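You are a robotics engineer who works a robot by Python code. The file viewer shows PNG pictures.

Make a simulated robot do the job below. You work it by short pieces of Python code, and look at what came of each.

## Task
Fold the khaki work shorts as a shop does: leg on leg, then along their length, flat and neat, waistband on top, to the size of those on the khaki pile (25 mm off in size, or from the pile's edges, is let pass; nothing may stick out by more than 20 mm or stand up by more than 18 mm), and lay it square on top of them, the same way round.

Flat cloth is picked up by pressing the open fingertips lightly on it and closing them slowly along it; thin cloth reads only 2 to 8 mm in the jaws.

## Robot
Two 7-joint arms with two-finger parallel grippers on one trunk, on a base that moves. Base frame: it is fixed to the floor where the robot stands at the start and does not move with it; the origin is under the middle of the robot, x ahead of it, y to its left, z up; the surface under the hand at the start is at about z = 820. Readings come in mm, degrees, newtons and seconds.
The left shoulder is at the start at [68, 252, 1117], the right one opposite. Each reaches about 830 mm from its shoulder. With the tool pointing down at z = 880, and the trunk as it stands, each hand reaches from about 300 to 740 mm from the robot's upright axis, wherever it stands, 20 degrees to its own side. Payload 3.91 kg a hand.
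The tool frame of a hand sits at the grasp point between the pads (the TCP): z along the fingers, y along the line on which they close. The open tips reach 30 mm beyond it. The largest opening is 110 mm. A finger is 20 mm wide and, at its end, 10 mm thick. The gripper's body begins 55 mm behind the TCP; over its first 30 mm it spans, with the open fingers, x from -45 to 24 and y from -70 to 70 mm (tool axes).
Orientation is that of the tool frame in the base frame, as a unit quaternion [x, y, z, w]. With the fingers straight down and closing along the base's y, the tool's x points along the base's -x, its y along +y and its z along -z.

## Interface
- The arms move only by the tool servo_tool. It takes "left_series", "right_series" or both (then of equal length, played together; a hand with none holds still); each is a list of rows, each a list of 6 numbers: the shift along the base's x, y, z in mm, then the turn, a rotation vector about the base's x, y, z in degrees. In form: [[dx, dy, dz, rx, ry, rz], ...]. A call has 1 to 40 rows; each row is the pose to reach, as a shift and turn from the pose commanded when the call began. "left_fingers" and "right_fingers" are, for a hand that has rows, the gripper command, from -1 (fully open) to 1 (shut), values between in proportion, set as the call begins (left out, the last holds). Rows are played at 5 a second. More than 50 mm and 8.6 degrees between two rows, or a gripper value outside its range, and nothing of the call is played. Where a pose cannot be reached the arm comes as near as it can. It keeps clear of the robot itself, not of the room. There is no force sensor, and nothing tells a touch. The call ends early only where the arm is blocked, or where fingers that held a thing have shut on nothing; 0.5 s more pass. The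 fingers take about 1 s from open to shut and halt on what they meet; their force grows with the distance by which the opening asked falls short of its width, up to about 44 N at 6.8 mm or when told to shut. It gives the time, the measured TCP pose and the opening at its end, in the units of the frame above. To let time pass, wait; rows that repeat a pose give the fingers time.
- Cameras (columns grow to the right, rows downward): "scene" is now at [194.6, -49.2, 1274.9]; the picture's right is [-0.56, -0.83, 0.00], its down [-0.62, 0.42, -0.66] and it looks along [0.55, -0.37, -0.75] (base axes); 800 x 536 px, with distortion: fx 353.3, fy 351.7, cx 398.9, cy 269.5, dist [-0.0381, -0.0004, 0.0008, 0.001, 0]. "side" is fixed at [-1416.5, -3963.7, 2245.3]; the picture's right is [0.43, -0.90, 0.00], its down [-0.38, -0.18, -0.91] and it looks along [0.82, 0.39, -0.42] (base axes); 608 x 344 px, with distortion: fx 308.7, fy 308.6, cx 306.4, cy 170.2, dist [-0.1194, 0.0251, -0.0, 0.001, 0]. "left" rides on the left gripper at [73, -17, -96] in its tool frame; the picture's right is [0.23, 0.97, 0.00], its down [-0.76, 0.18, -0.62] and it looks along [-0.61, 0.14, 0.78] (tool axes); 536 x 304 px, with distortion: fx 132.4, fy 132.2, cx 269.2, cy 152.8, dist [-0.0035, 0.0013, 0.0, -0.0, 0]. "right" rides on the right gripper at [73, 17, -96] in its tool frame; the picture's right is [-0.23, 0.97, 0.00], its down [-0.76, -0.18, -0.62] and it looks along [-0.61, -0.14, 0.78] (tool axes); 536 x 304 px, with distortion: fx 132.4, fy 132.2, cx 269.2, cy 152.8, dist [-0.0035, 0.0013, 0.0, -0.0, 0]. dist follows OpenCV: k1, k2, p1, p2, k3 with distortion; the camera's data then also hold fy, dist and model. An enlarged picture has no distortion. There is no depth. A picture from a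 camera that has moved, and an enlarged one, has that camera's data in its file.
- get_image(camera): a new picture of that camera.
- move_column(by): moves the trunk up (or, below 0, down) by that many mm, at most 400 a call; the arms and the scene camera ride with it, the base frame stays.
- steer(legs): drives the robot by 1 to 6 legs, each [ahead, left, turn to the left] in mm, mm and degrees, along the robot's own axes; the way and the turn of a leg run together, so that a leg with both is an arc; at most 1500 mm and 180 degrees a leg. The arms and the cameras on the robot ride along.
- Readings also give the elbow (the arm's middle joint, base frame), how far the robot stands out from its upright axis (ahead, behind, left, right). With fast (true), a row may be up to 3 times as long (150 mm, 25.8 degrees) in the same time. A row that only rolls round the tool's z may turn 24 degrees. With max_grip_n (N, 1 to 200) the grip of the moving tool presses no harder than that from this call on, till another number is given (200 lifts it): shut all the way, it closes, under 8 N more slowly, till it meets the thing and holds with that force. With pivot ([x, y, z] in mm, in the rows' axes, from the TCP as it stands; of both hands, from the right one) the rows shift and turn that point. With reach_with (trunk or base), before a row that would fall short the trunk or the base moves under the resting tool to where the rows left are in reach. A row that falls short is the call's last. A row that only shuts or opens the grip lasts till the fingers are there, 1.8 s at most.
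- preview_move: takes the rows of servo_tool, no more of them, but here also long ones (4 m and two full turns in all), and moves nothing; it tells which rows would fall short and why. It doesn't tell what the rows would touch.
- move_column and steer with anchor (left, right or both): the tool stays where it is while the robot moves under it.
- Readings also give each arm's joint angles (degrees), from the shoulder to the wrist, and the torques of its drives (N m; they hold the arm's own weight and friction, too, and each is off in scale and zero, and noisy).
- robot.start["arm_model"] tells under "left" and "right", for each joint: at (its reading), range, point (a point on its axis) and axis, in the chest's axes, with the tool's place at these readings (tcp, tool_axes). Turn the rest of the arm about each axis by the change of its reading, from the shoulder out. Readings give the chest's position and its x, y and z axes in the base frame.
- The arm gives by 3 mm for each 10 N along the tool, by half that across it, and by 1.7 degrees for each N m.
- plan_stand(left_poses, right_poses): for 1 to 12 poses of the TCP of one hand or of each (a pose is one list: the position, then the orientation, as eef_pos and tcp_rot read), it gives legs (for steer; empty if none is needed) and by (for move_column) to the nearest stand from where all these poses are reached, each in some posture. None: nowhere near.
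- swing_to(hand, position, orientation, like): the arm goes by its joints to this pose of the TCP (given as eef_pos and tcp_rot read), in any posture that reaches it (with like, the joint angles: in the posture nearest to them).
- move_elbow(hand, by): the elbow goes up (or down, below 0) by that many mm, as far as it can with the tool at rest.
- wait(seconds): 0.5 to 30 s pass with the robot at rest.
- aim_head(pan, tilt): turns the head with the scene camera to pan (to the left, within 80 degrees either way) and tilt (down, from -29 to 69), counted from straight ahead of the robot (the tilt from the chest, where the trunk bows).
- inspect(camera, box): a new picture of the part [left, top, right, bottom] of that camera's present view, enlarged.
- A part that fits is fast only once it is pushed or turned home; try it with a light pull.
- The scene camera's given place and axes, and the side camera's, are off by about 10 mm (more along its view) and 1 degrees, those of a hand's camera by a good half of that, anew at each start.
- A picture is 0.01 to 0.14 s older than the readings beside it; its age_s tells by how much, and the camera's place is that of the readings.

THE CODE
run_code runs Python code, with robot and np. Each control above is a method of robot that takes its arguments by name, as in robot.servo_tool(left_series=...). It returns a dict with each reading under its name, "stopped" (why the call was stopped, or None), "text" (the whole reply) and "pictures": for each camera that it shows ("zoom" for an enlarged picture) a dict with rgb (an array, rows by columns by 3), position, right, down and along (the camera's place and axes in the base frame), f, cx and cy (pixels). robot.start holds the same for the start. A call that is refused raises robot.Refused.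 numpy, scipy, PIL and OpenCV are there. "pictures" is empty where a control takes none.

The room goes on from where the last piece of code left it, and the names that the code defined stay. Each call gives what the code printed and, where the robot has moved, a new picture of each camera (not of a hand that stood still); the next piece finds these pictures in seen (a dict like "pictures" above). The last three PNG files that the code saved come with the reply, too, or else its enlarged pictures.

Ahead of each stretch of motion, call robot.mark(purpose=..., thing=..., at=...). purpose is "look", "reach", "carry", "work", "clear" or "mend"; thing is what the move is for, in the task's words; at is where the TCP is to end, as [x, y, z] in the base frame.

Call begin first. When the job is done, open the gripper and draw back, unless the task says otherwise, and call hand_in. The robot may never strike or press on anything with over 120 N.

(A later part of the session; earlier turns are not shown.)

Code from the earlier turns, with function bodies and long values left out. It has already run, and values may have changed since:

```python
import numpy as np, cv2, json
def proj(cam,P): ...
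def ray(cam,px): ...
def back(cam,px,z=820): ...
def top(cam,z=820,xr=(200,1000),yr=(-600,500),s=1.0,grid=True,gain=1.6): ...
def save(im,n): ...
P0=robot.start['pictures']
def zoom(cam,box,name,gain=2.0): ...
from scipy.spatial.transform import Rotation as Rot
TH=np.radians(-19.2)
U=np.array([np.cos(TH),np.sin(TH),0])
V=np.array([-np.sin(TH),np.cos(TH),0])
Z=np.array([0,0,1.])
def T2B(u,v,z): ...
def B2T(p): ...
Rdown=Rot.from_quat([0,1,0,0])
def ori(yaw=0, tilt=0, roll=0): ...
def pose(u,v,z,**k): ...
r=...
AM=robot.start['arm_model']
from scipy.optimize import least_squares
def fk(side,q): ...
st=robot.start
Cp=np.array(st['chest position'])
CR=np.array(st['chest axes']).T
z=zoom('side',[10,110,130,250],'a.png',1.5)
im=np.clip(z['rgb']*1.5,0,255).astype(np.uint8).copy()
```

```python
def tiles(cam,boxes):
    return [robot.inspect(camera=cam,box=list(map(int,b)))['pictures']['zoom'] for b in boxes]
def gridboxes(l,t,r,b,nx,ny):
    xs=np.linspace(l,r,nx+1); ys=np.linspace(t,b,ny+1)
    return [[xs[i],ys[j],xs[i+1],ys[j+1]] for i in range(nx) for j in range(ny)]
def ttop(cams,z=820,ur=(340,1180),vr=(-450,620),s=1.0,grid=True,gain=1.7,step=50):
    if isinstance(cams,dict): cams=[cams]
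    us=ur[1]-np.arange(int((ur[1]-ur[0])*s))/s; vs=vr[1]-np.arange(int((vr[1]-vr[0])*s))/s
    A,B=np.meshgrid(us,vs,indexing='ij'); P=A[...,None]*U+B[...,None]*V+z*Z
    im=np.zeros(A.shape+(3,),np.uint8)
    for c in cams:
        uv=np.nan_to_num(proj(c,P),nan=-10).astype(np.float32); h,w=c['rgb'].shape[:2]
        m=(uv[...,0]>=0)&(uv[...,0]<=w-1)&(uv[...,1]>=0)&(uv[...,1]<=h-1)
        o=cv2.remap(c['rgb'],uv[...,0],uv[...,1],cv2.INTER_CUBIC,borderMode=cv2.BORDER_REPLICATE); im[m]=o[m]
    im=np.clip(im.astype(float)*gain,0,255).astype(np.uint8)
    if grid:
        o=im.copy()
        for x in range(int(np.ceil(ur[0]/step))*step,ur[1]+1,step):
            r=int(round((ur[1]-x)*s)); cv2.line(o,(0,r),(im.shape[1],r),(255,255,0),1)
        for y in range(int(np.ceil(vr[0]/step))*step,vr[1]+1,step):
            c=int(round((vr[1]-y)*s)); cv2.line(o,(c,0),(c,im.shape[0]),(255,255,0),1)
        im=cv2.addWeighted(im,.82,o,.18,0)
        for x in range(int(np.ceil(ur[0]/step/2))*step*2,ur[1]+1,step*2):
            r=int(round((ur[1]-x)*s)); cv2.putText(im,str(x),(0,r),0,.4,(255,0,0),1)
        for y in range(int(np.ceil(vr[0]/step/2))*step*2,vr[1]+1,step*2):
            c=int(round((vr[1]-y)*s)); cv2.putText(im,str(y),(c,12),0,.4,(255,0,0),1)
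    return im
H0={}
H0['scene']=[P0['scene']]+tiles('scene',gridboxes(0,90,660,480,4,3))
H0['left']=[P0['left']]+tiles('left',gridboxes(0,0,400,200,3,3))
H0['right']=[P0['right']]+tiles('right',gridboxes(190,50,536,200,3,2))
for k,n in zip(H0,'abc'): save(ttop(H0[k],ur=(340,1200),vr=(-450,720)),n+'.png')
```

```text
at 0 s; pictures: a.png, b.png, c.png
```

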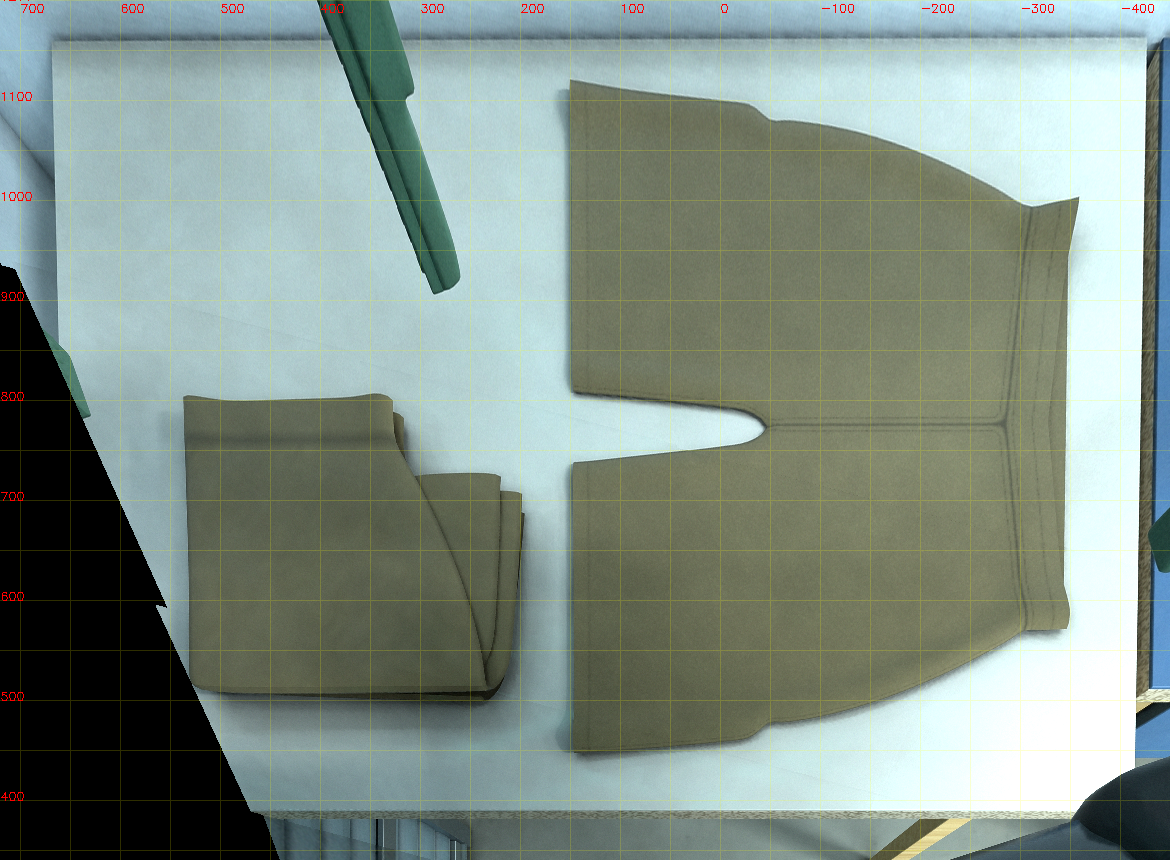

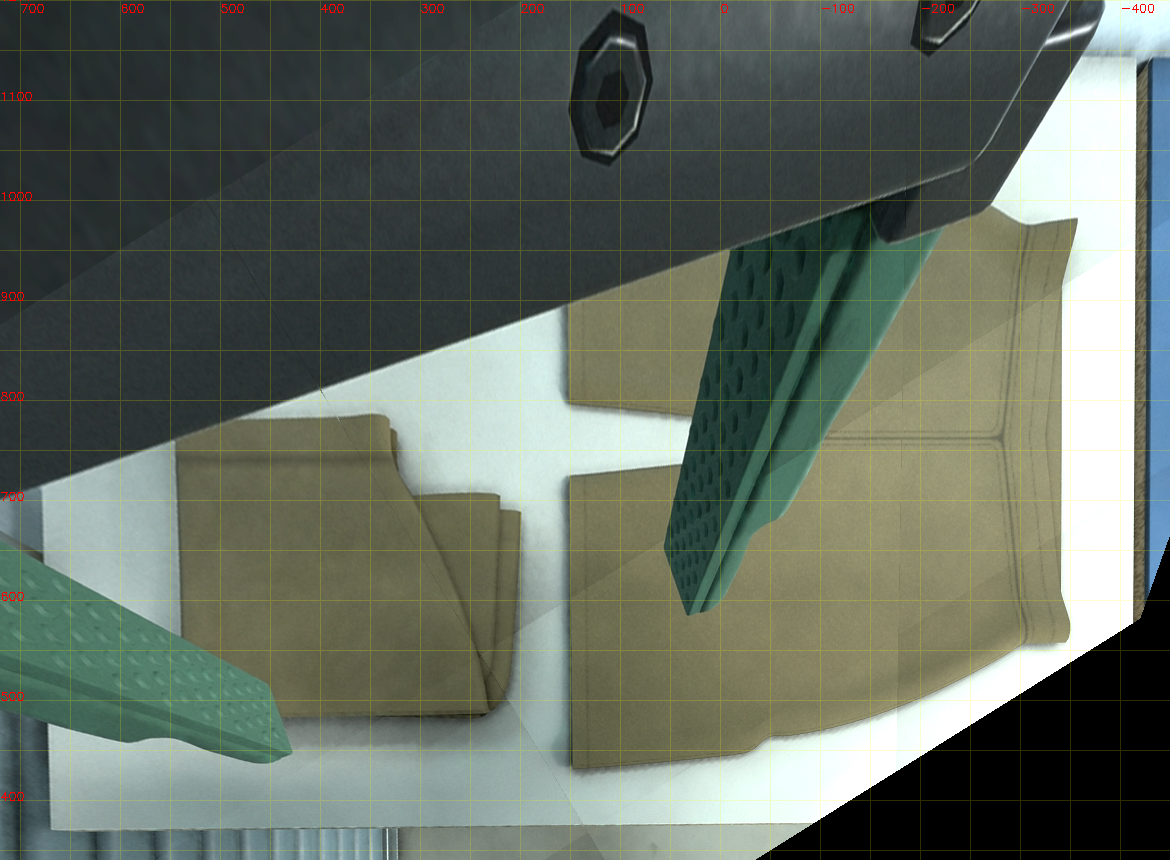

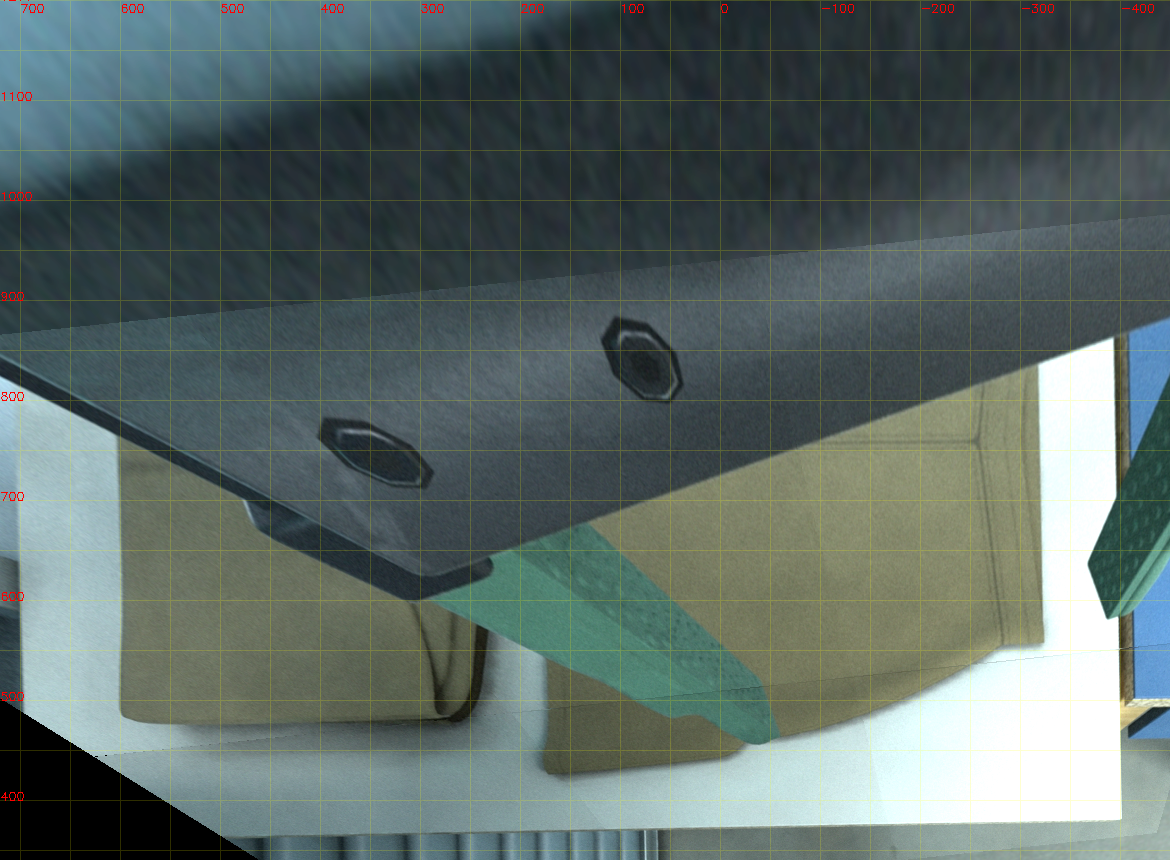

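```python
def pk(col,row,ur1=1200,vr1=720,s=1.,z=820): return T2B(ur1-row/s,vr1-col/s,z)
obs=[]  # (view key, group, cam dict, name, point on ray)
def addobs(key,group,cam,d,**k):
    for n,p in d.items(): obs.append((key,group,cam,n,pk(*p,**k)))
addobs('s0','scene',P0['scene'],dict(tFL=(52,41),tFR=(1147,37),nho=(574,752),nhi=(573,464),fhi=(574,392),fho=(570,80),cr=(767,428),ws=(1005,424),nw=(1067,628),nws=(1026,630),fw=(1079,197),fws=(1032,207),pWL=(184,396),pWR=(393,400),pFR=(488,690),pH1=(501,476),pH2=(522,493),pFL=(192,686)))
addobs('l0','left',P0['left'],dict(tFR=(1136,57),tNL=(51,830),nho=(573,767),nhi=(570,477),fhi=(570,404),ws=(1003,438),nw=(1065,641),nws=(1024,644),fw=(1078,218),fws=(1029,225),pWR=(389,419),pFR=(489,712),pH1=(500,495),pH2=(521,512)))
addobs('r0','right',P0['right'],dict(tNR=(1122,820),nho=(548,773),ws=(977,441),nw=(1044,644),nws=(1003,646),pFR=(440,717),pFL=(122,712)))
def camR(c): 
    M=np.array([c['right'],c['down'],c['along']]).T; u_,_,vt=np.linalg.svd(M); return u_@vt
def corr(c,x):
    R=camR(c); c2=dict(c); R2=R@Rot.from_rotvec(np.radians(x[3:6])).as_matrix()
    c2['position']=c['position']+R@x[:3]; c2['right'],c2['down'],c2['along']=R2.T; return c2
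def bundle(obs,zprior,fixed={},extra=None,viewsig=(2.,.15)):
    names=sorted({o[3] for o in obs}); keys=sorted({o[0] for o in obs}); groups=['scene','left','right']
    x0=np.concatenate([np.zeros(18+6*len(keys)),np.concatenate([np.mean([o[4] for o in obs if o[3]==n],0) for n in names])])
    nb=18+6*len(keys)
    def f(x):
        r=[]; G={g:x[6*i:6*i+6] for i,g in enumerate(groups)}; K={k:x[18+6*i:24+6*i] for i,k in enumerate(keys)}
        Pn={n:x[nb+3*i:nb+3+3*i] for i,n in enumerate(names)}; cc={}
        for k,g,c,n,p in obs:
            if k not in cc: cc[k]=(camR(c),corr(c,G[g]+K[k]))
            R,c2=cc[k]; d=R.T@(p-c['position']); d/=np.linalg.norm(d)
            e=Pn[n]-c2['position']; e=np.array([e@c2['right'],e@c2['down'],e@c2['along']]); L=np.linalg.norm(e)
            r+=list((e/L-d)*L/1.0)
        for g in groups:
            sg=np.array([6,6,10,.6,.6,.6]) if g=='scene' else np.array([3.5,3.5,6,.35,.35,.35]); r+=list(G[g]/sg)
        for k in keys:
            sg=np.array([viewsig[0]]*3+[viewsig[1]]*3)*(0.5 if k[0]=='s' else 1); r+=list(K[k]/sg)
        for n,(z,s) in zprior.items():
            if n in Pn: r.append((Pn[n][2]-z)/s)
        if extra: r+=extra(Pn)
        return np.array(r)
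    s=least_squares(f,x0,loss='soft_l1',f_scale=2.); x=s.x
    return {g:x[6*i:6*i+6] for i,g in enumerate(groups)},{k:x[18+6*i:24+6*i] for i,k in enumerate(keys)},{n:x[nb+3*i:nb+3+3*i] for i,n in enumerate(names)},s
def ex(Pn):
    r=[]; zt=Pn['tFR'][2]
    for n in ('tFL','tNL','tNR'): r.append((Pn[n][2]-zt)/.3)
    for n in ('nho','nhi','fhi','fho','cr','ws'): r.append((Pn[n][2]-zt-6)/2)
    r.append((Pn['pWL'][2]-Pn['pWR'][2])/3)
    r.append((Pn['tFR']-Pn['tNR'])@(Pn['tNL']-Pn['tNR'])/1070/1.); r+=list(Pn['tFL']-Pn['tFR']-Pn['tNL']+Pn['tNR'])
    return r
G,K,Pn,s=bundle(obs,{'tFR':(820,4)},extra=ex)
print(s.cost,{k:v.round(2) for k,v in G.items()})
for n,p in Pn.items(): print(n,B2T(p).round(1))
def ik(side,p,R,q0,base=(0,0,0),chest=None,w=.02):
    Rb=Rot.from_rotvec([0,0,np.radians(base[2])]).as_matrix(); cp=Rb@Cp+np.array([base[0],base[1],0]); cR=Rb@CR
    if chest is not None: cp,cR=chest
    pc=cR.T@(p-cp); Rc=cR.T@R; rg=np.array(AM[side]['range'])
    def f(q):
        a,B,_=fk(side,q); return np.concatenate([a-pc,np.degrees(Rot.from_matrix(B@Rc.T).as_rotvec())*3,w*(q-q0)])
    s=least_squares(f,np.clip(q0,rg[:,0]+2,rg[:,1]-2),bounds=(rg[:,0]+1,rg[:,1]-1)); return s.x,np.linalg.norm(s.fun[:6])
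qL=np.array(st['left_joint angles']); qR=np.array(st['right_joint angles'])
for ub,vb,h in ((250,-100,-12),(265,-100,-12),(265,-60,-12),(280,-100,-12),(265,-100,0)):
  for tilt in (20,30,40):
    b=T2B(ub,vb,0); base=(b[0],b[1],np.degrees(TH)+h); R=ori(tilt=tilt).as_matrix()
    a,ea=ik('left',T2B(1070,115,825)-30*R[:,2],R,qL,base); c,ec=ik('right',T2B(945,-300,825)-30*R[:,2],R,qR,base)
    print(ub,vb,h,tilt,'L',round(ea,1),a.round(0),'R',round(ec,1),c.round(0))
```

```text
10.554571155692276 {'scene': array([-0.49,  4.31, -5.73, -0.68, -0.25, -0.41]), 'left': array([ 1.26, -0.7 ,  6.56,  0.38, -0.08, -0.1 ]), 'right': array([-2.2 ,  1.07,  2.05,  0.2 , -0.78, -0.12])}
cr [742.2 -37.3 829.1]
fhi [777.1 150.  828.8]
fho [1070.3  155.2  829.1]
fw [ 937.4 -323.2  844.1]
fws [ 942.8 -285.7  835.5]
nhi [707.4 150.3 829.1]
nho [429.1 147.5 828.9]
nw [ 553.3 -331.7  827.4]
nws [ 550.5 -291.3  828.1]
pFL [479.6 502.5 847.1]
pFR [475.7 223.3 847.9]
pH1 [678.5 214.  843.5]
pH2 [663.6 194.6 842.7]
pWL [753.1 513.9 841.7]
pWR [750.1 317.  841.7]
tFL [1115.1  661.2  823.2]
tFR [1125.5 -402.6  823.1]
tNL [369.3 654.  823.1]
tNR [ 379.9 -409.7  823.1]
ws [ 747.5 -267.4  829.6]
250 -100 -12 20 L 0.0 [ 114.   25. -104.   32.  -85.   60. -160.] R 110.7 [-65. 146.  79.  88.  69. -42.  50.]
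250 -100 -12 30 L 0.0 [ 117.   34. -109.   53.  -98.   48. -141.] R 96.4 [-65. 146.  77.  90.  59. -38.  58.]
250 -100 -12 40 L 0.0 [ 117.   39. -111.   64. -116.   41. -123.] R 85.4 [-65. 146.  74.  92.  46. -35.  68.]
265 -100 -12 20 L 0.0 [ 116.   30. -106.   43.  -88.   59. -153.] R 101.3 [-65. 146.  79.  89.  69. -43.  51.]
265 -100 -12 30 L 0.0 [ 118.   37. -110.   60. -101.   48. -136.] R 87.1 [-65. 146.  77.  91.  58. -40.  59.]
265 -100 -12 40 L 0.0 [ 117.   42. -111.   70. -120.   42. -119.] R 76.3 [-65. 146.  74.  93.  45. -37.  69.]
265 -60 -12 20 L 0.0 [ 116.   26. -106.   42.  -89.   59. -149.] R 82.9 [-65. 146.  79.  85.  71. -46.  46.]
265 -60 -12 30 L 0.0 [ 118.   33. -110.   58. -102.   49. -133.] R 67.3 [-65. 146.  77.  88.  61. -42.  54.]
265 -60 -12 40 L 0.0 [ 117.   37. -111.   69. -121.   44. -115.] R 55.1 [-65. 146.  74.  90.  48. -38.  66.]
280 -100 -12 20 L 0.0 [ 117.   34. -107.   52.  -91.   59. -147.] R 92.2 [-65. 146.  79.  91.  69. -45.  52.]
280 -100 -12 30 L 0.0 [ 119.   40. -110.   66. -104.   49. -132.] R 78.1 [-65. 146.  77.  93.  58. -42.  60.]
280 -100 -12 40 L 0.0 [ 117.   44. -110.   75. -124.   44. -116.] R 67.5 [-65. 146.  74.  95.  44. -39.  71.]
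265 -100 0 20 L 18.5 [ 112.    2. -103.   11.  -82.   57. -170.] R 16.2 [-65. 146.  80.  80.  73. -61.  52.]
265 -100 0 30 L 0.1 [ 113.    9. -106.   27.  -88.   49. -158.] R 1.1 [-65. 146.  78.  85.  61. -58.  62.]
265 -100 0 40 L 0.0 [ 115.   18. -112.   48. -106.   38. -134.] R 0.0 [-58. 146.  63.  92.  48. -50.  81.]
at 0 s; pictures: none, as the robot has not moved
```

```python
S=robot.start
def upd(r):
    global S; S=r; return r
def show(r=None):
    r=r or S
    print('t',r['time'],'stopped',r['stopped'],'base',B2T([*r['robot x, y, heading'][:2],0])[:2].round(1),round(r['robot x, y, heading'][2]-np.degrees(TH),1),'chest',B2T(r['chest position']).round(1),'bow',round(np.degrees(np.arcsin(-r['chest axes'][0][2])),1))
    for s in ('left','right'):
        R=Rot.from_quat(r[s+'_tcp_rot']).as_matrix()
        print(s,'tcp',B2T(r[s+'_eef_pos']).round(1),'tip',B2T(np.array(r[s+'_eef_pos'])+30*R[:,2]).round(1),'zax',B2T(R[:,2]).round(2),'yax',B2T(R[:,1]).round(2),'w',r[s+'_width'],'q',np.round(r[s+'_joint angles']),'tau',r[s+'_joint torques'])
def leg_to(ub,vb,h):
    x,y,hd=S['robot x, y, heading']; tgt=T2B(ub,vb,0)[:2]; ph=np.radians(np.degrees(TH)+h-hd); a=np.radians(hd)
    d=np.array([[np.cos(a),np.sin(a)],[-np.sin(a),np.cos(a)]])@(tgt-[x,y])
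    if abs(ph)>1e-4:
        M=np.array([[np.sin(ph),-(1-np.cos(ph))],[1-np.cos(ph),np.sin(ph)]])/ph; d=np.linalg.solve(M,d)
    return [float(d[0]),float(d[1]),float(np.degrees(ph))]
leg=leg_to(255,-75,-10); print(leg)
robot.mark(purpose='reach',thing='khaki work shorts, far leg',at=list(map(float,T2B(1040,120,852))))
upd(robot.steer(legs=[leg])); print(S['text']); show()
upd(robot.aim_head(pan=14,tilt=56)); print(S['head pan, tilt'],S['pictures'].keys())
```

```text
[249.75639206035774, -94.44760791415689, -29.300000000000004]
time: 2.3
left_eef_pos: [603.4, -346.7, 1166.2]
left_tcp_rot: [0.257, 0.966, -0.001, 0.003]
left_width: 109.9
left_joint angles: [148.3, 15.3, -85.3, 91.1, -60.9, 101.0, -100.5]
left_joint torques: [16.75, 2.71, 6.71, -2.95, 0.2, 0.23, 0.04]
left_elbow: [676.1, -55.1, 1283.0]
right_eef_pos: [316.0, -618.9, 1104.8]
right_tcp_rot: [0.255, 0.967, -0.002, 0.003]
right_width: 109.9
right_joint angles: [34.6, 112.2, 20.8, 131.0, 124.1, -94.0, 45.3]
right_joint torques: [7.14, 7.99, 9.54, -4.16, 0.01, 0.03, -0.03]
right_elbow: [14.1, -677.0, 1254.9]
trunk travel left (down, up): [-381.0, 133.0]
robot x, y, heading: [215.9, -155.8, -29.5]
stands out: [480.0, 300.0, 370.0, 640.0]
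chest position: [261.2, -178.0, 1126.6]
chest axes: [[0.7653, -0.4321, -0.477], [0.4917, 0.8707, 0.0003], [0.4153, -0.2348, 0.8789]]
head pan, tilt: [-34.0, 48.8]
t 2.3 stopped None base [255.1 -76.1] -10.3 chest [ 305.2  -82.2 1126.6] bow 28.5
left tcp [ 683.9 -129.  1166.2] tip [ 684.  -129.  1136.2] zax [ 0.01 -0.   -1.  ] yax [ 0.18  0.98 -0.  ] w 109.9 q [ 148.   15.  -85.   91.  -61.  101. -100.] tau [16.75, 2.71, 6.71, -2.95, 0.2, 0.23, 0.04]
right tcp [ 502.  -480.6 1104.8] tip [ 502.1 -480.7 1074.8] zax [ 0.01 -0.   -1.  ] yax [ 0.18  0.98 -0.  ] w 109.9 q [ 35. 112.  21. 131. 124. -94.  45.] tau [7.14, 7.99, 9.54, -4.16, 0.01, 0.03, -0.03]
[13.9, 56.1] dict_keys([])
at 4 s; pictures: scene, right, left, side
```

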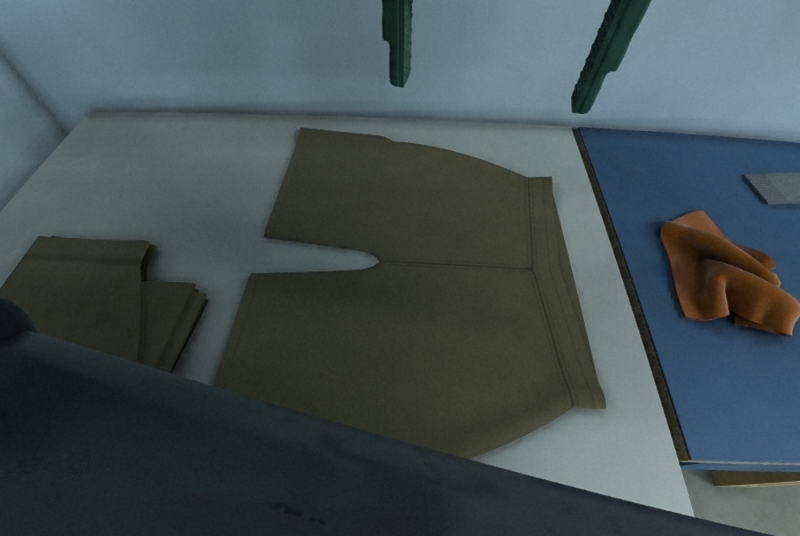

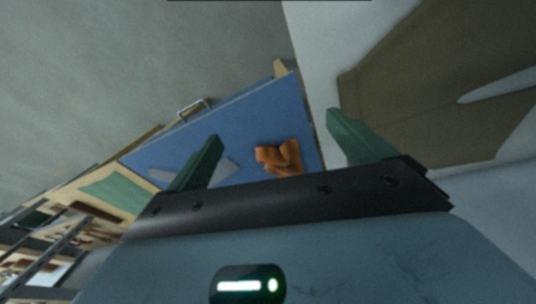

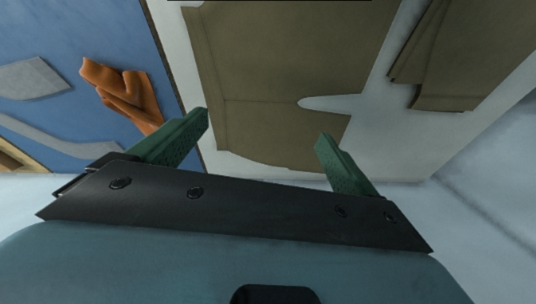

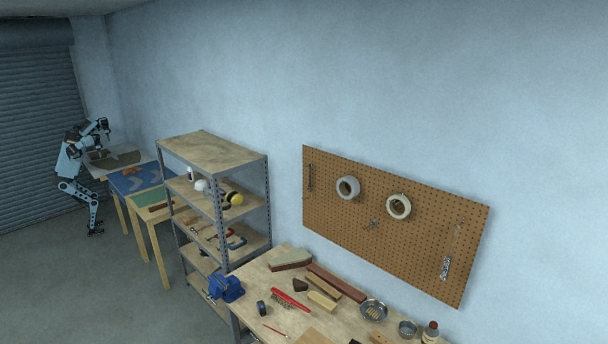

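```python
P1=dict(seen)
print({k:(v['position'],v['along']) for k,v in P1.items()})
H1={}
H1['scene']=[P1['scene']]+tiles('scene',gridboxes(0,90,720,500,4,3))
H1['left']=[P1['left']]+tiles('left',gridboxes(140,0,536,200,3,3))
H1['right']=[P1['right']]+tiles('right',gridboxes(270,0,536,190,2,3))
for k,n in zip(H1,'abc'): save(ttop(H1[k],ur=(340,1200),vr=(-450,720)),n+'.png')
```

```text
{'scene': (array([ 399.8, -234.4, 1264.3]), array([ 0.5379, -0.1499, -0.8295])), 'right': (array([ 260.7, -567. , 1200.3]), array([ 0.4637, -0.4242, -0.7778])), 'left': (array([ 530.9, -324.2, 1261.2]), array([ 0.6019, -0.1799, -0.7781])), 'side': (array([-1416.5, -3963.7,  2245.3]), array([ 0.8191,  0.3935, -0.4175]))}
at 4 s; pictures: a.png, b.png, c.png
```

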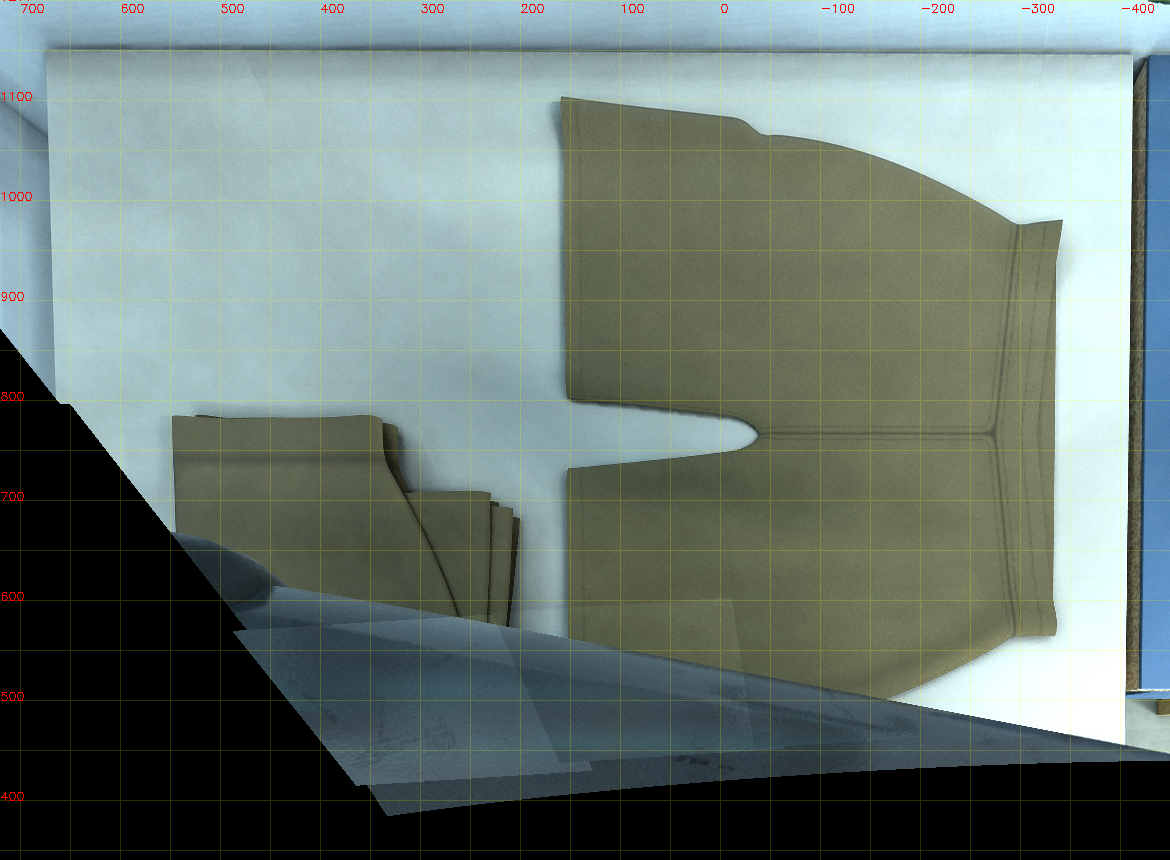

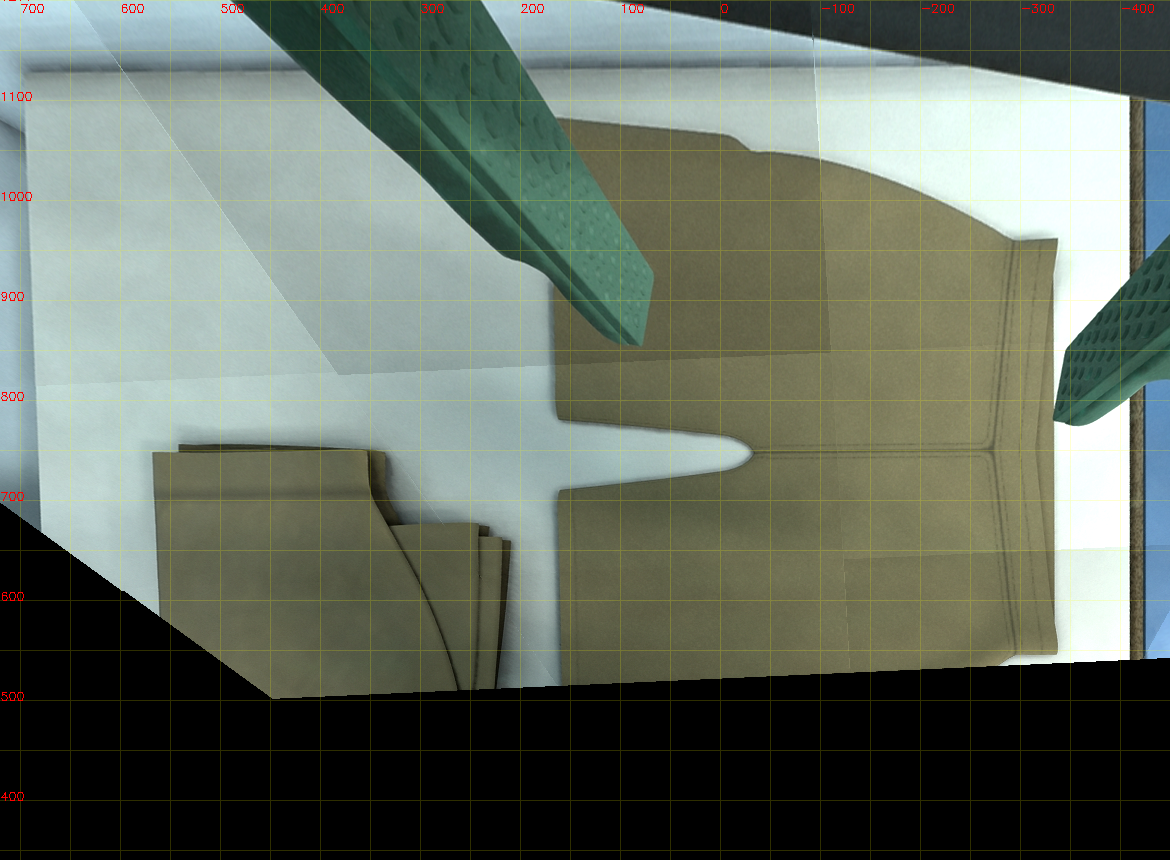

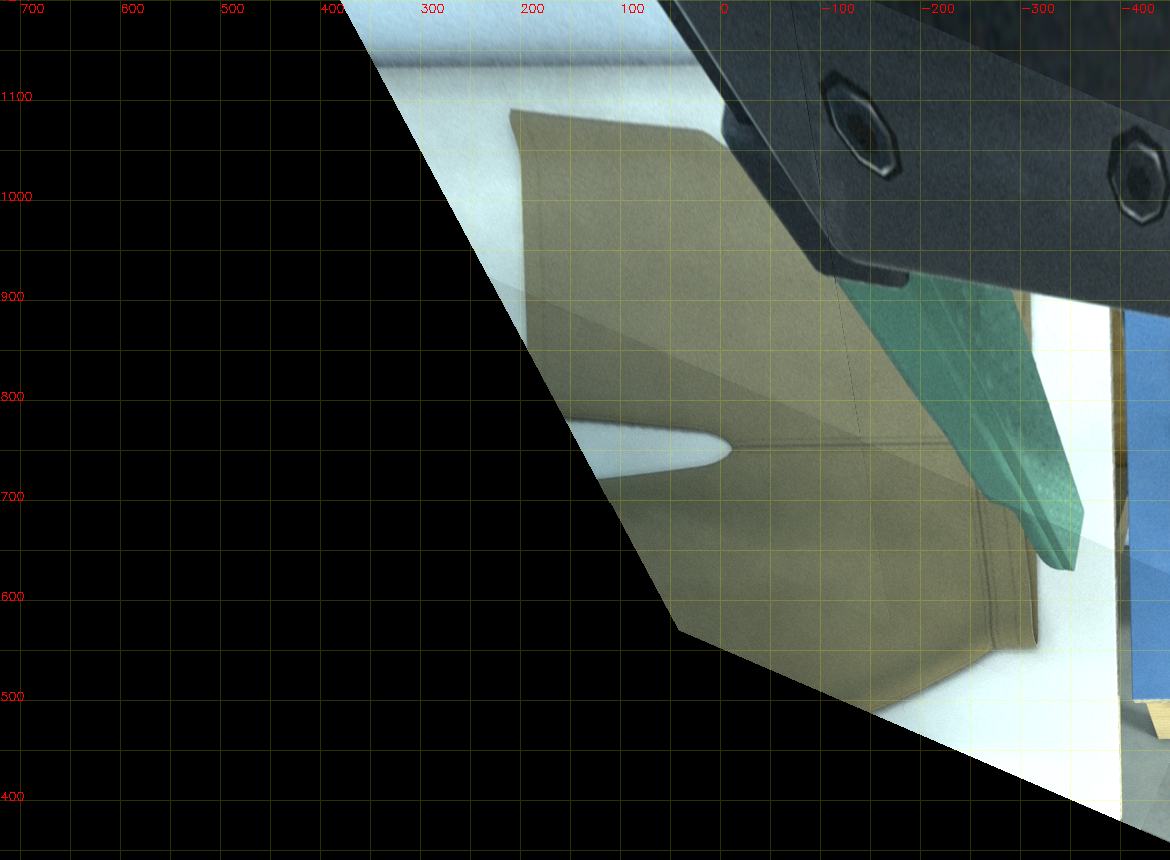

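```python
addobs('s1','scene',P1['scene'],dict(tFL=(46,51),tFR=(1133,54),nhi=(568,469),fhi=(568,398),fho=(561,97),cr=(759,435),ws=(993,433),nw=(1054,635),nws=(1015,636),fw=(1063,220),fws=(1019,224),pWL=(172,416),pWR=(382,420),pH1=(491,493),pH2=(513,509)))
addobs('l1','left',P1['left'],dict(tFL=(23,72),nhi=(559,491),fhi=(559,419),cr=(753,453),ws=(993,450),nw=(1057,654),nws=(1016,655),fw=(1058,238),fws=(1015,240),pWL=(153,452),pWR=(367,451),pH1=(479,524),pH2=(502,538)))
addobs('r1','right',P1['right'],dict(tNR=(1122,820),fho=(511,109),cr=(732,449),nw=(1036,648),nws=(995,649)))
obs=[o for o in obs if o[3]!='pFL']
def ex(Pn):
    r=[]; zt=Pn['tFR'][2]
    for n in ('tFL','tNL','tNR'): r.append((Pn[n][2]-zt)/.3)
    r.append((Pn['tFR']-Pn['tNR'])@(Pn['tNL']-Pn['tNR'])/1070/1.); r+=list(Pn['tFL']-Pn['tFR']-Pn['tNL']+Pn['tNR'])
    return r
G,K,Pn,s=bundle(obs,{'tFR':(820,6)},extra=ex)
print(s.cost,{k:v.round(2) for k,v in G.items()}); print({k:v.round(2) for k,v in K.items()})
for n,p in Pn.items(): print(n,B2T(p).round(1))
res=s.fun[:3*len(obs)].reshape(-1,3)
print([(o[0],o[3],round(np.linalg.norm(r),1)) for o,r in zip(obs,res) if np.linalg.norm(r)>1.5])
z=zoom('scene',[360,0,680,130],'a.png',1.6)
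im=np.clip(z['rgb']*1.6,0,255).astype(np.uint8).copy()
def tipcorners(side,r=None):
    r=r or S; R=Rot.from_quat(r[side+'_tcp_rot']).as_matrix(); p=np.array(r[side+'_eef_pos']); w=r[side+'_width']/2
    return np.array([p+R@[a,sg*(w+t),30] for sg in (-1,1) for a,t in ((-10,0),(10,0),(10,10),(-10,10))])
for c,col in ((z,(255,0,0)),(corr(z,G['scene']+K['s1']),(0,255,255))):
    a=proj(c,tipcorners('left')).astype(np.int32)
    cv2.polylines(im,[a[:4],a[4:]],True,col,1)
save(im,'a.png')
```

```text
17.427812205216803 {'scene': array([-3.49,  4.58, -6.63, -0.84, -0.15, -0.48]), 'left': array([ 3.24,  1.71, 10.1 ,  0.76, -0.21, -0.02]), 'right': array([-1.66,  1.12,  4.06,  0.19, -0.67,  0.05])}
{'l0': array([ 1.14,  0.08,  0.09,  0.06, -0.  , -0.07]), 'l1': array([-0.14,  0.46,  0.78,  0.03, -0.03,  0.06]), 'r0': array([-0.63, -0.24,  0.26,  0.05, -0.01, -0.06]), 'r1': array([ 0.1 ,  0.61,  0.16, -0.01, -0.08,  0.07]), 's0': array([ 0.33, -0.26,  0.33,  0.01, -0.  , -0.01]), 's1': array([-0.43,  0.38, -0.4 , -0.02,  0.  ,  0.  ])}
cr [744.9 -35.3 825.6]
fhi [778.4 152.1 825.3]
fho [1055.1  154.5  834.4]
fw [ 937.1 -321.8  842.5]
fws [ 942.4 -284.6  833.8]
nhi [709.1 152.4 825.5]
nho [429.  149.8 828. ]
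nw [ 550.4 -327.5  830.2]
nws [ 549.  -288.3  829.5]
pFR [475.5 225.4 847.5]
pH1 [675.1 214.7 844.5]
pH2 [662.2 196.  841.6]
pWL [740.2 505.  849.4]
pWR [741.6 314.8 846.2]
tFL [1109.7  660.4  822.7]
tFR [1121.1 -399.4  822.7]
tNL [369.6 652.8 822.7]
tNR [ 381.1 -407.1  822.6]
ws [ 746.2 -265.1  829.4]
[]
at 4 s; pictures: a.png
```

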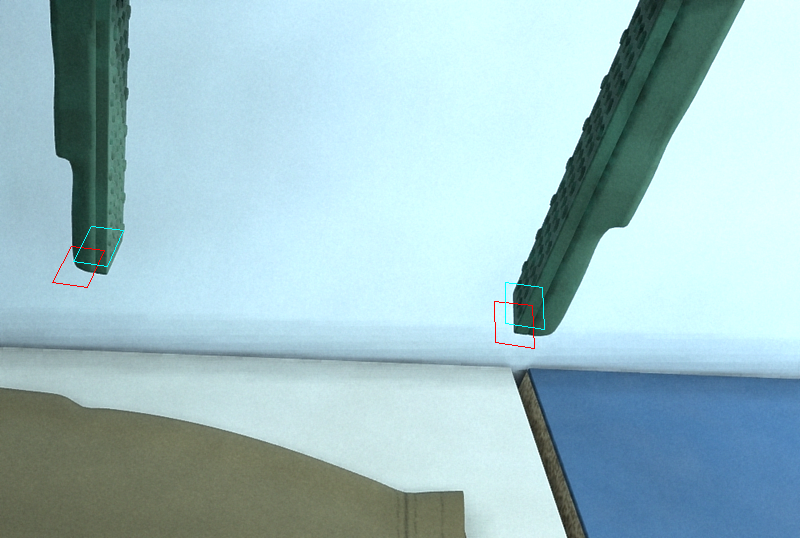

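```python
from scipy.spatial.transform import Slerp
from scipy.interpolate import PchipInterpolator, CubicSpline
CMD={}
def sync(sides=('left','right')):
    for s in sides: CMD[s]=(np.array(S[s+'_eef_pos'],float),Rot.from_quat(S[s+'_tcp_rot']))
sync()
def tp(u,v,z,**k):
    # TCP pose whose fingertip centre is at (u,v,z)
    R=ori(**k); return (T2B(u,v,z)-30*R.as_matrix()[:,2],R)
def curve(side,wps,n,ease=True,ts=None):
    ps=np.array([CMD[side][0]]+[w[0] for w in wps]); Rs=Rot.concatenate([CMD[side][1]]+[w[1] for w in wps])
    if ts is None:
        d=np.linalg.norm(np.diff(ps,axis=0),axis=1)+np.array([np.degrees((Rs[i+1]*Rs[i].inv()).magnitude())*2 for i in range(len(wps))])+1e-3
        t=np.concatenate([[0],np.cumsum(d)])/d.sum()
    else: t=np.array([0]+list(ts),float)
    s=np.arange(1,n+1)/n
    if ease: s=0.5*s+0.5*(3*s*s-2*s**3)
    P=PchipInterpolator(t,ps)(s); R=Slerp(t,Rs)(np.clip(s,0,t[-1]))
    return [(P[i],R[i]) for i in range(n)]
def rows(side,poses):
    p0,R0=CMD[side]
    return [[*map(float,p-p0),*map(float,np.degrees((R*R0.inv()).as_rotvec()))] for p,R in poses]
def wcmd(w): return float(np.clip(1-w/55,-1,1))
def play(L=None,R=None,wl=None,wr=None,preview=False,**k):
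    a={}
    if L: a['left_series']=rows('left',L)
    if R: a['right_series']=rows('right',R)
    if preview:
        r=robot.preview_move(**a); print(r['text']); return r
    if wl is not None: a['left_fingers']=wcmd(wl)
    if wr is not None: a['right_fingers']=wcmd(wr)
    r=upd(robot.servo_tool(**a,**k))
    if L: CMD['left']=L[-1]
    if R: CMD['right']=R[-1]
    if r['stopped']: print('STOPPED',r['text'])
    return r
L=curve('left',[tp(900,30,1010,tilt=12,yaw=-3),tp(1042,108,856,tilt=20)],16)
R=curve('right',[tp(760,-360,990,tilt=12,yaw=-3),tp(926,-281,866,tilt=20)],16)
play(L,R,preview=True)
L2=L+[tp(1042,108,822,tilt=20)]; R2=R+[tp(926,-281,822,tilt=20)]
play(L2,R2,preview=True)
```

```text
right hand would fall short: row 12, 13, 14, 15, 16 (row 12: joint 2 at its end (1 is at the shoulder); short by 37.0 mm and 1.0 degrees; another posture of the arm reaches the last pose; with reach_with the robot looks for a place from which the rows are in reach)
right hand would fall short: row 12, 13, 14, 15, 16, 17 (row 12: joint 2 at its end (1 is at the shoulder); short by 37.0 mm and 1.0 degrees; another posture of the arm reaches the last pose; with reach_with the robot looks for a place from which the rows are in reach)
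at 4 s; pictures: scene, side
```

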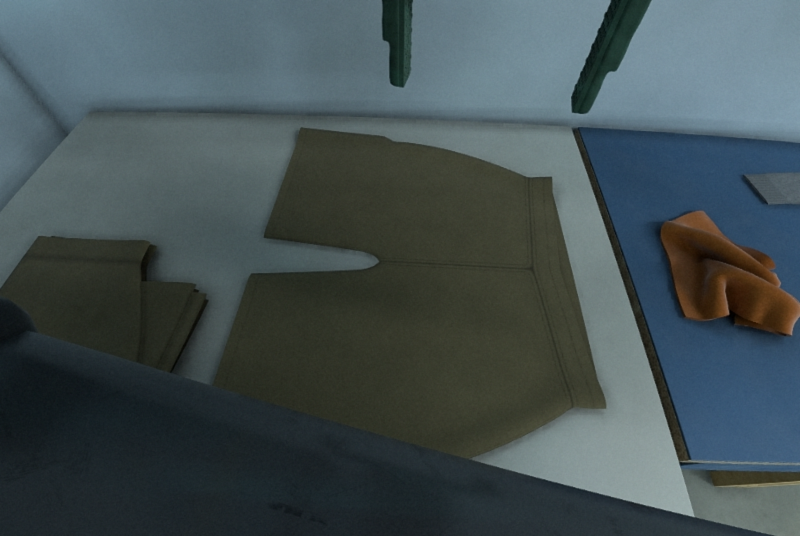

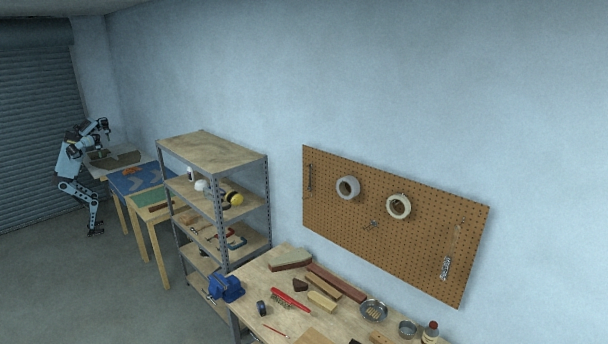

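```python
def chest(r=None):
    r=r or S; return np.array(r['chest position']),np.array(r['chest axes']).T
def chest_at(ub,vb,h):
    Rb=Rot.from_rotvec([0,0,TH+np.radians(h)]).as_matrix(); return Rb@(Cp-[.5,0,0])+T2B(ub,vb,0),Rb@CR
def margin(side,q):
    rg=np.array(AM[side]['range']); return np.minimum(q-rg[:,0],rg[:,1]-q).min()
def multi(side,pose,ch,n=30,seed=0):
    rng=np.random.default_rng(seed); rg=np.array(AM[side]['range']); out=[]
    for i in range(n):
        q0=rg[:,0]+(rg[:,1]-rg[:,0])*rng.uniform(.15,.85,7)
        q,e=ik(side,pose[0],pose[1].as_matrix(),q0,chest=ch,w=.003)
        if e<1: out.append((margin(side,q),q,B2T(ch[0]+ch[1]@fk(side,q)[2][3])))
    return sorted(out,key=lambda a:-a[0])
for m,q,e in multi('right',tp(926,-281,866,tilt=20),chest(),40)[:20]: print(round(m),q.round(0),e.round(0))
print()
for m,q,e in multi('left',tp(1042,108,856,tilt=20),chest(),30)[:10]: print(round(m),q.round(0),e.round(0))
```

```text
38 [112.  15. -87.  63.  71. -73.  40.] [ 590. -446. 1084.]
38 [111.  15. -84.  63.  69. -75.  39.] [ 589. -445. 1075.]
34 [ 126.   12. -113.   63.  -87.   59. -138.] [ 594. -435. 1147.]
34 [ 118.   14.  -98.   63. -100.   67. -138.] [ 592. -445. 1111.]
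33 [ 118.   14.  -98.   63. -100.   67. -139.] [ 592. -445. 1109.]
33 [103.  13. -69.  63.  57. -82.  36.] [ 586. -436. 1040.]
32 [ 127.   12. -115.   63.   94.  -58.   42.] [ 594. -434. 1151.]
31 [ 109.   14.  -81.   63. -113.   76. -141.] [ 589. -444. 1068.]
27 [ 97.  10. -56.  63.  46. -88.  31.] [ 582. -420. 1010.]
23 [ 92.   5. -44.  63.  35. -92.  26.] [ 578. -399.  987.]
23 [  97.   10.  -56.   63. -134.   88. -149.] [ 582. -419. 1010.]
23 [ 92.   5. -43.  63.  34. -92.  25.] [ 578. -397.  986.]
22 [ 91.   4. -42.  63.  33. -93.  24.] [ 578. -393.  983.]
19 [ 87.  -1. -30.  63.  21. -96.  18.] [ 574. -365.  966.]
17 [ 85.  -5. -22.  63.  13. -98.  13.] [ 571. -344.  958.]
17 [ 85.  -5. -21.  63.  12. -98.  13.] [ 571. -343.  958.]
14 [ 84.  -9. -15.  63.   5. -98.   9.] [ 569. -325.  954.]
14 [ 84.  -9. -15.  63.   5. -98.   8.] [ 569. -324.  954.]
14 [ 84.  -9. -15.  63.   5. -98.   8.] [ 569. -323.  954.]
13 [ 83. -10. -14.  63.   3. -98.   8.] [ 569. -320.  954.]

43 [109.  29. -79.  50.  69. -72.  33.] [ 689.  242. 1072.]
37 [ 121.   28. -110.   50.   92.  -61.   35.] [ 693.  237. 1122.]
28 [ 93.  19. -33.  50.  32. -87.  21.] [ 679.  201. 1003.]
28 [ 93.  18. -31.  50.  30. -87.  20.] [ 678.  198. 1000.]
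27 [ 122.   28. -111.   51.  -87.   60. -145.] [ 693.  237. 1124.]
27 [ 92.  17. -28.  50.  27. -88.  19.] [678. 193. 997.]
27 [ 122.   28. -113.   51.  -85.   60. -145.] [ 693.  236. 1127.]
27 [ 116.   29.  -96.   51.  -98.   66. -145.] [ 692.  242. 1100.]
26 [ 114.   29.  -92.   51. -102.   68. -146.] [ 691.  243. 1092.]
25 [ 90.  12. -15.  50.  15. -90.  13.] [675. 170. 986.]
at 4 s; pictures: none, as the robot has not moved
```

```python
pr=tp(905,-285,925,tilt=18)
qR=np.array(S['right_joint angles'])
q1,e=ik('right',pr[0],pr[1].as_matrix(),np.array([118,18,-92,75,80,-70,45.]),chest=chest()); print(q1.round(0),e)
c=chest()
for a in np.linspace(0,1,11):
    p,R_,pts=fk('right',qR+(q1-qR)*a); print(B2T(c[0]+c[1]@p).round(0),B2T(c[1]@R_[:,2]).round(2),B2T(c[0]+c[1]@pts[3]).round(0))
```

```text
[122.  18. -93.  69.  81. -76.  42.] 0.002408552935761432
[ 502. -480. 1105.] [ 0.01 -0.   -1.  ] [ 236. -635. 1255.]
[ 528. -514. 1092.] [ 0.12  0.16 -0.98] [ 228. -653. 1200.]
[ 560. -538. 1067.] [ 0.2   0.29 -0.94] [ 238. -664. 1146.]
[ 599. -545. 1034.] [ 0.25  0.4  -0.88] [ 265. -666. 1097.]
[ 645. -533. 1000.] [ 0.26  0.48 -0.84] [ 307. -661. 1058.]
[ 695. -501.  969.] [ 0.24  0.52 -0.82] [ 358. -647. 1034.]
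[ 744. -456.  947.] [ 0.21  0.52 -0.83] [ 414. -624. 1026.]
[ 788. -404.  932.] [ 0.17  0.47 -0.86] [ 470. -594. 1035.]
[ 827. -354.  927.] [ 0.17  0.36 -0.92] [ 519. -556. 1058.]
[ 861. -313.  933.] [ 0.21  0.2  -0.96] [ 559. -512. 1092.]
[ 896. -285.  954.] [ 0.31  0.   -0.95] [ 585. -463. 1134.]
at 4 s; pictures: none, as the robot has not moved
```

```python
pr=tp(890,-290,945,tilt=16)
q1,e=ik('right',pr[0],pr[1].as_matrix(),np.array([118,20,-90,75,80,-74,45.]),chest=chest())
robot.mark(purpose='reach',thing='khaki work shorts, far waistband corner and far hem corner',at=list(map(float,tp(926,-281,825,tilt=20)[0])))
upd(robot.swing_to(hand='right',position=list(map(float,pr[0])),orientation=list(map(float,pr[1].as_quat())),like=list(map(float,q1)))); show(); sync()
L=curve('left',[tp(900,30,1010,tilt=12,yaw=-3),tp(1040,108,858,tilt=20)],16)
R=curve('right',[tp(926,-281,866,tilt=20)],16)
r=robot.preview_move(left_series=rows('left',L),right_series=rows('right',R)); print(r['text'])
if 'fall short' not in r['text'].replace('no row would fall short',''):
    play(L,R,wl=60,wr=60); show()
```

```text
t 8.0 stopped None base [255.5 -76.3] -10.3 chest [ 304.7  -82.2 1127.6] bow 28.4
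left tcp [ 683.7 -129.  1166.4] tip [ 683.8 -129.1 1136.4] zax [ 0.01 -0.   -1.  ] yax [ 0.18  0.98 -0.  ] w 109.9 q [ 148.   15.  -85.   91.  -61.  101. -100.] tau [16.49, 2.98, 6.59, -2.4, 0.2, 0.19, 0.04]
right tcp [ 882.1 -290.6  973.9] tip [ 890.4 -290.5  945.1] zax [ 0.28  0.   -0.96] yax [-0.  1. -0.] w 109.9 q [122.  19. -89.  71.  82. -81.  42.] tau [29.93, -0.1, 12.22, -0.06, -0.12, 0.28, 0.02]
every row is in reach
t 11.8 stopped None base [255.5 -76.3] -10.3 chest [ 305.1  -82.1 1126. ] bow 28.5
left tcp [1030.   107.7  886.3] tip [1040.2  107.7  858.1] zax [ 0.34  0.   -0.94] yax [-0.  1. -0.] w 59.9 q [ 118.   29. -100.   51.  -95.   65. -145.] tau [23.5, 1.48, 5.66, -0.43, -0.07, -0.18, 0.09]
right tcp [ 916.  -281.4  894.5] tip [ 926.3 -281.3  866.3] zax [ 0.34  0.   -0.94] yax [0. 1. 0.] w 60.2 q [115.  15. -92.  63.  76. -70.  41.] tau [30.21, 0.09, 11.3, 0.25, -0.16, 0.36, 0.04]
at 12 s; pictures: scene, right, left, side
```

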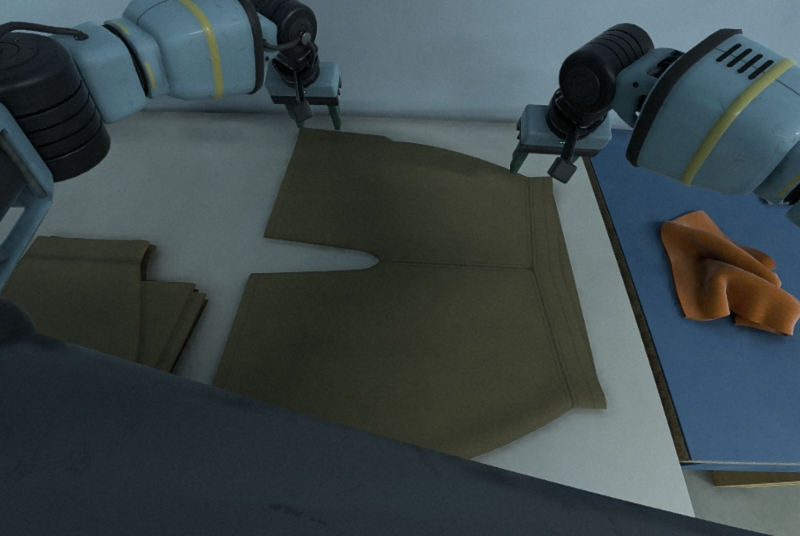

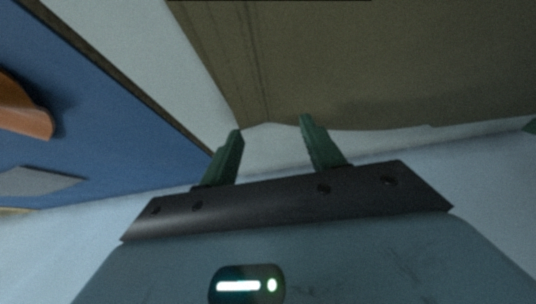

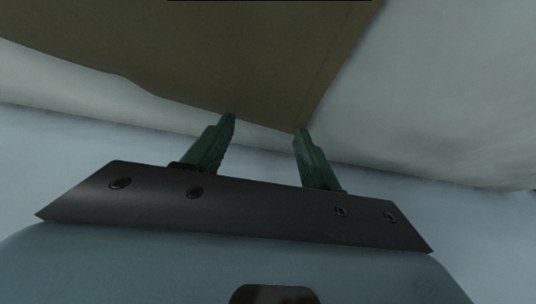

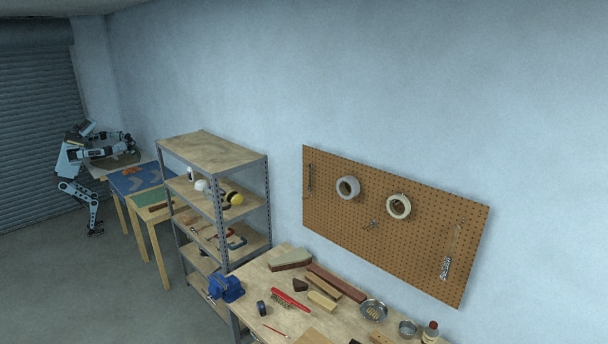

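```python
def zo(cam,box): return robot.inspect(camera=cam,box=box)['pictures']['zoom']
def big(z,g=1.6,k=2): return cv2.resize(np.clip(z['rgb']*float(g),0,255).astype(np.uint8),None,fx=k,fy=k,interpolation=cv2.INTER_CUBIC)
def draw(im,c,pts,col,k=2,closed=True):
    a=proj(c,pts)
    if np.isfinite(a).all(): cv2.polylines(im,[((a+.5)*k-.5).round().astype(np.int32)],closed,col,1)
ZC={}
for s,n in (('left','a'),('right','b')):
    z=zo(s,[190,60,350,170]); ZC[s]=z; im=big(z); tc=tipcorners(s)
    for c,col in ((z,(255,0,0)),(corr(z,G[s]),(0,255,255))):
        draw(im,c,tc[:4],col); draw(im,c,tc[4:],col)
        d=np.array([0,0,tc[:,2].min()-828]); draw(im,c,tc[:4]-d,col); draw(im,c,tc[4:]-d,col)
    save(im,n+'.png')
z=zo('scene',[260,70,600,210]); im=big(z,k=1.5); c=corr(z,G['scene'])
for s in ('left','right'):
    tc=tipcorners(s); draw(im,c,tc[:4],(0,255,255),1.5); draw(im,c,tc[4:],(0,255,255),1.5)
save(im,'c.png')
```

```text
at 12 s; pictures: a.png, b.png, c.png
```

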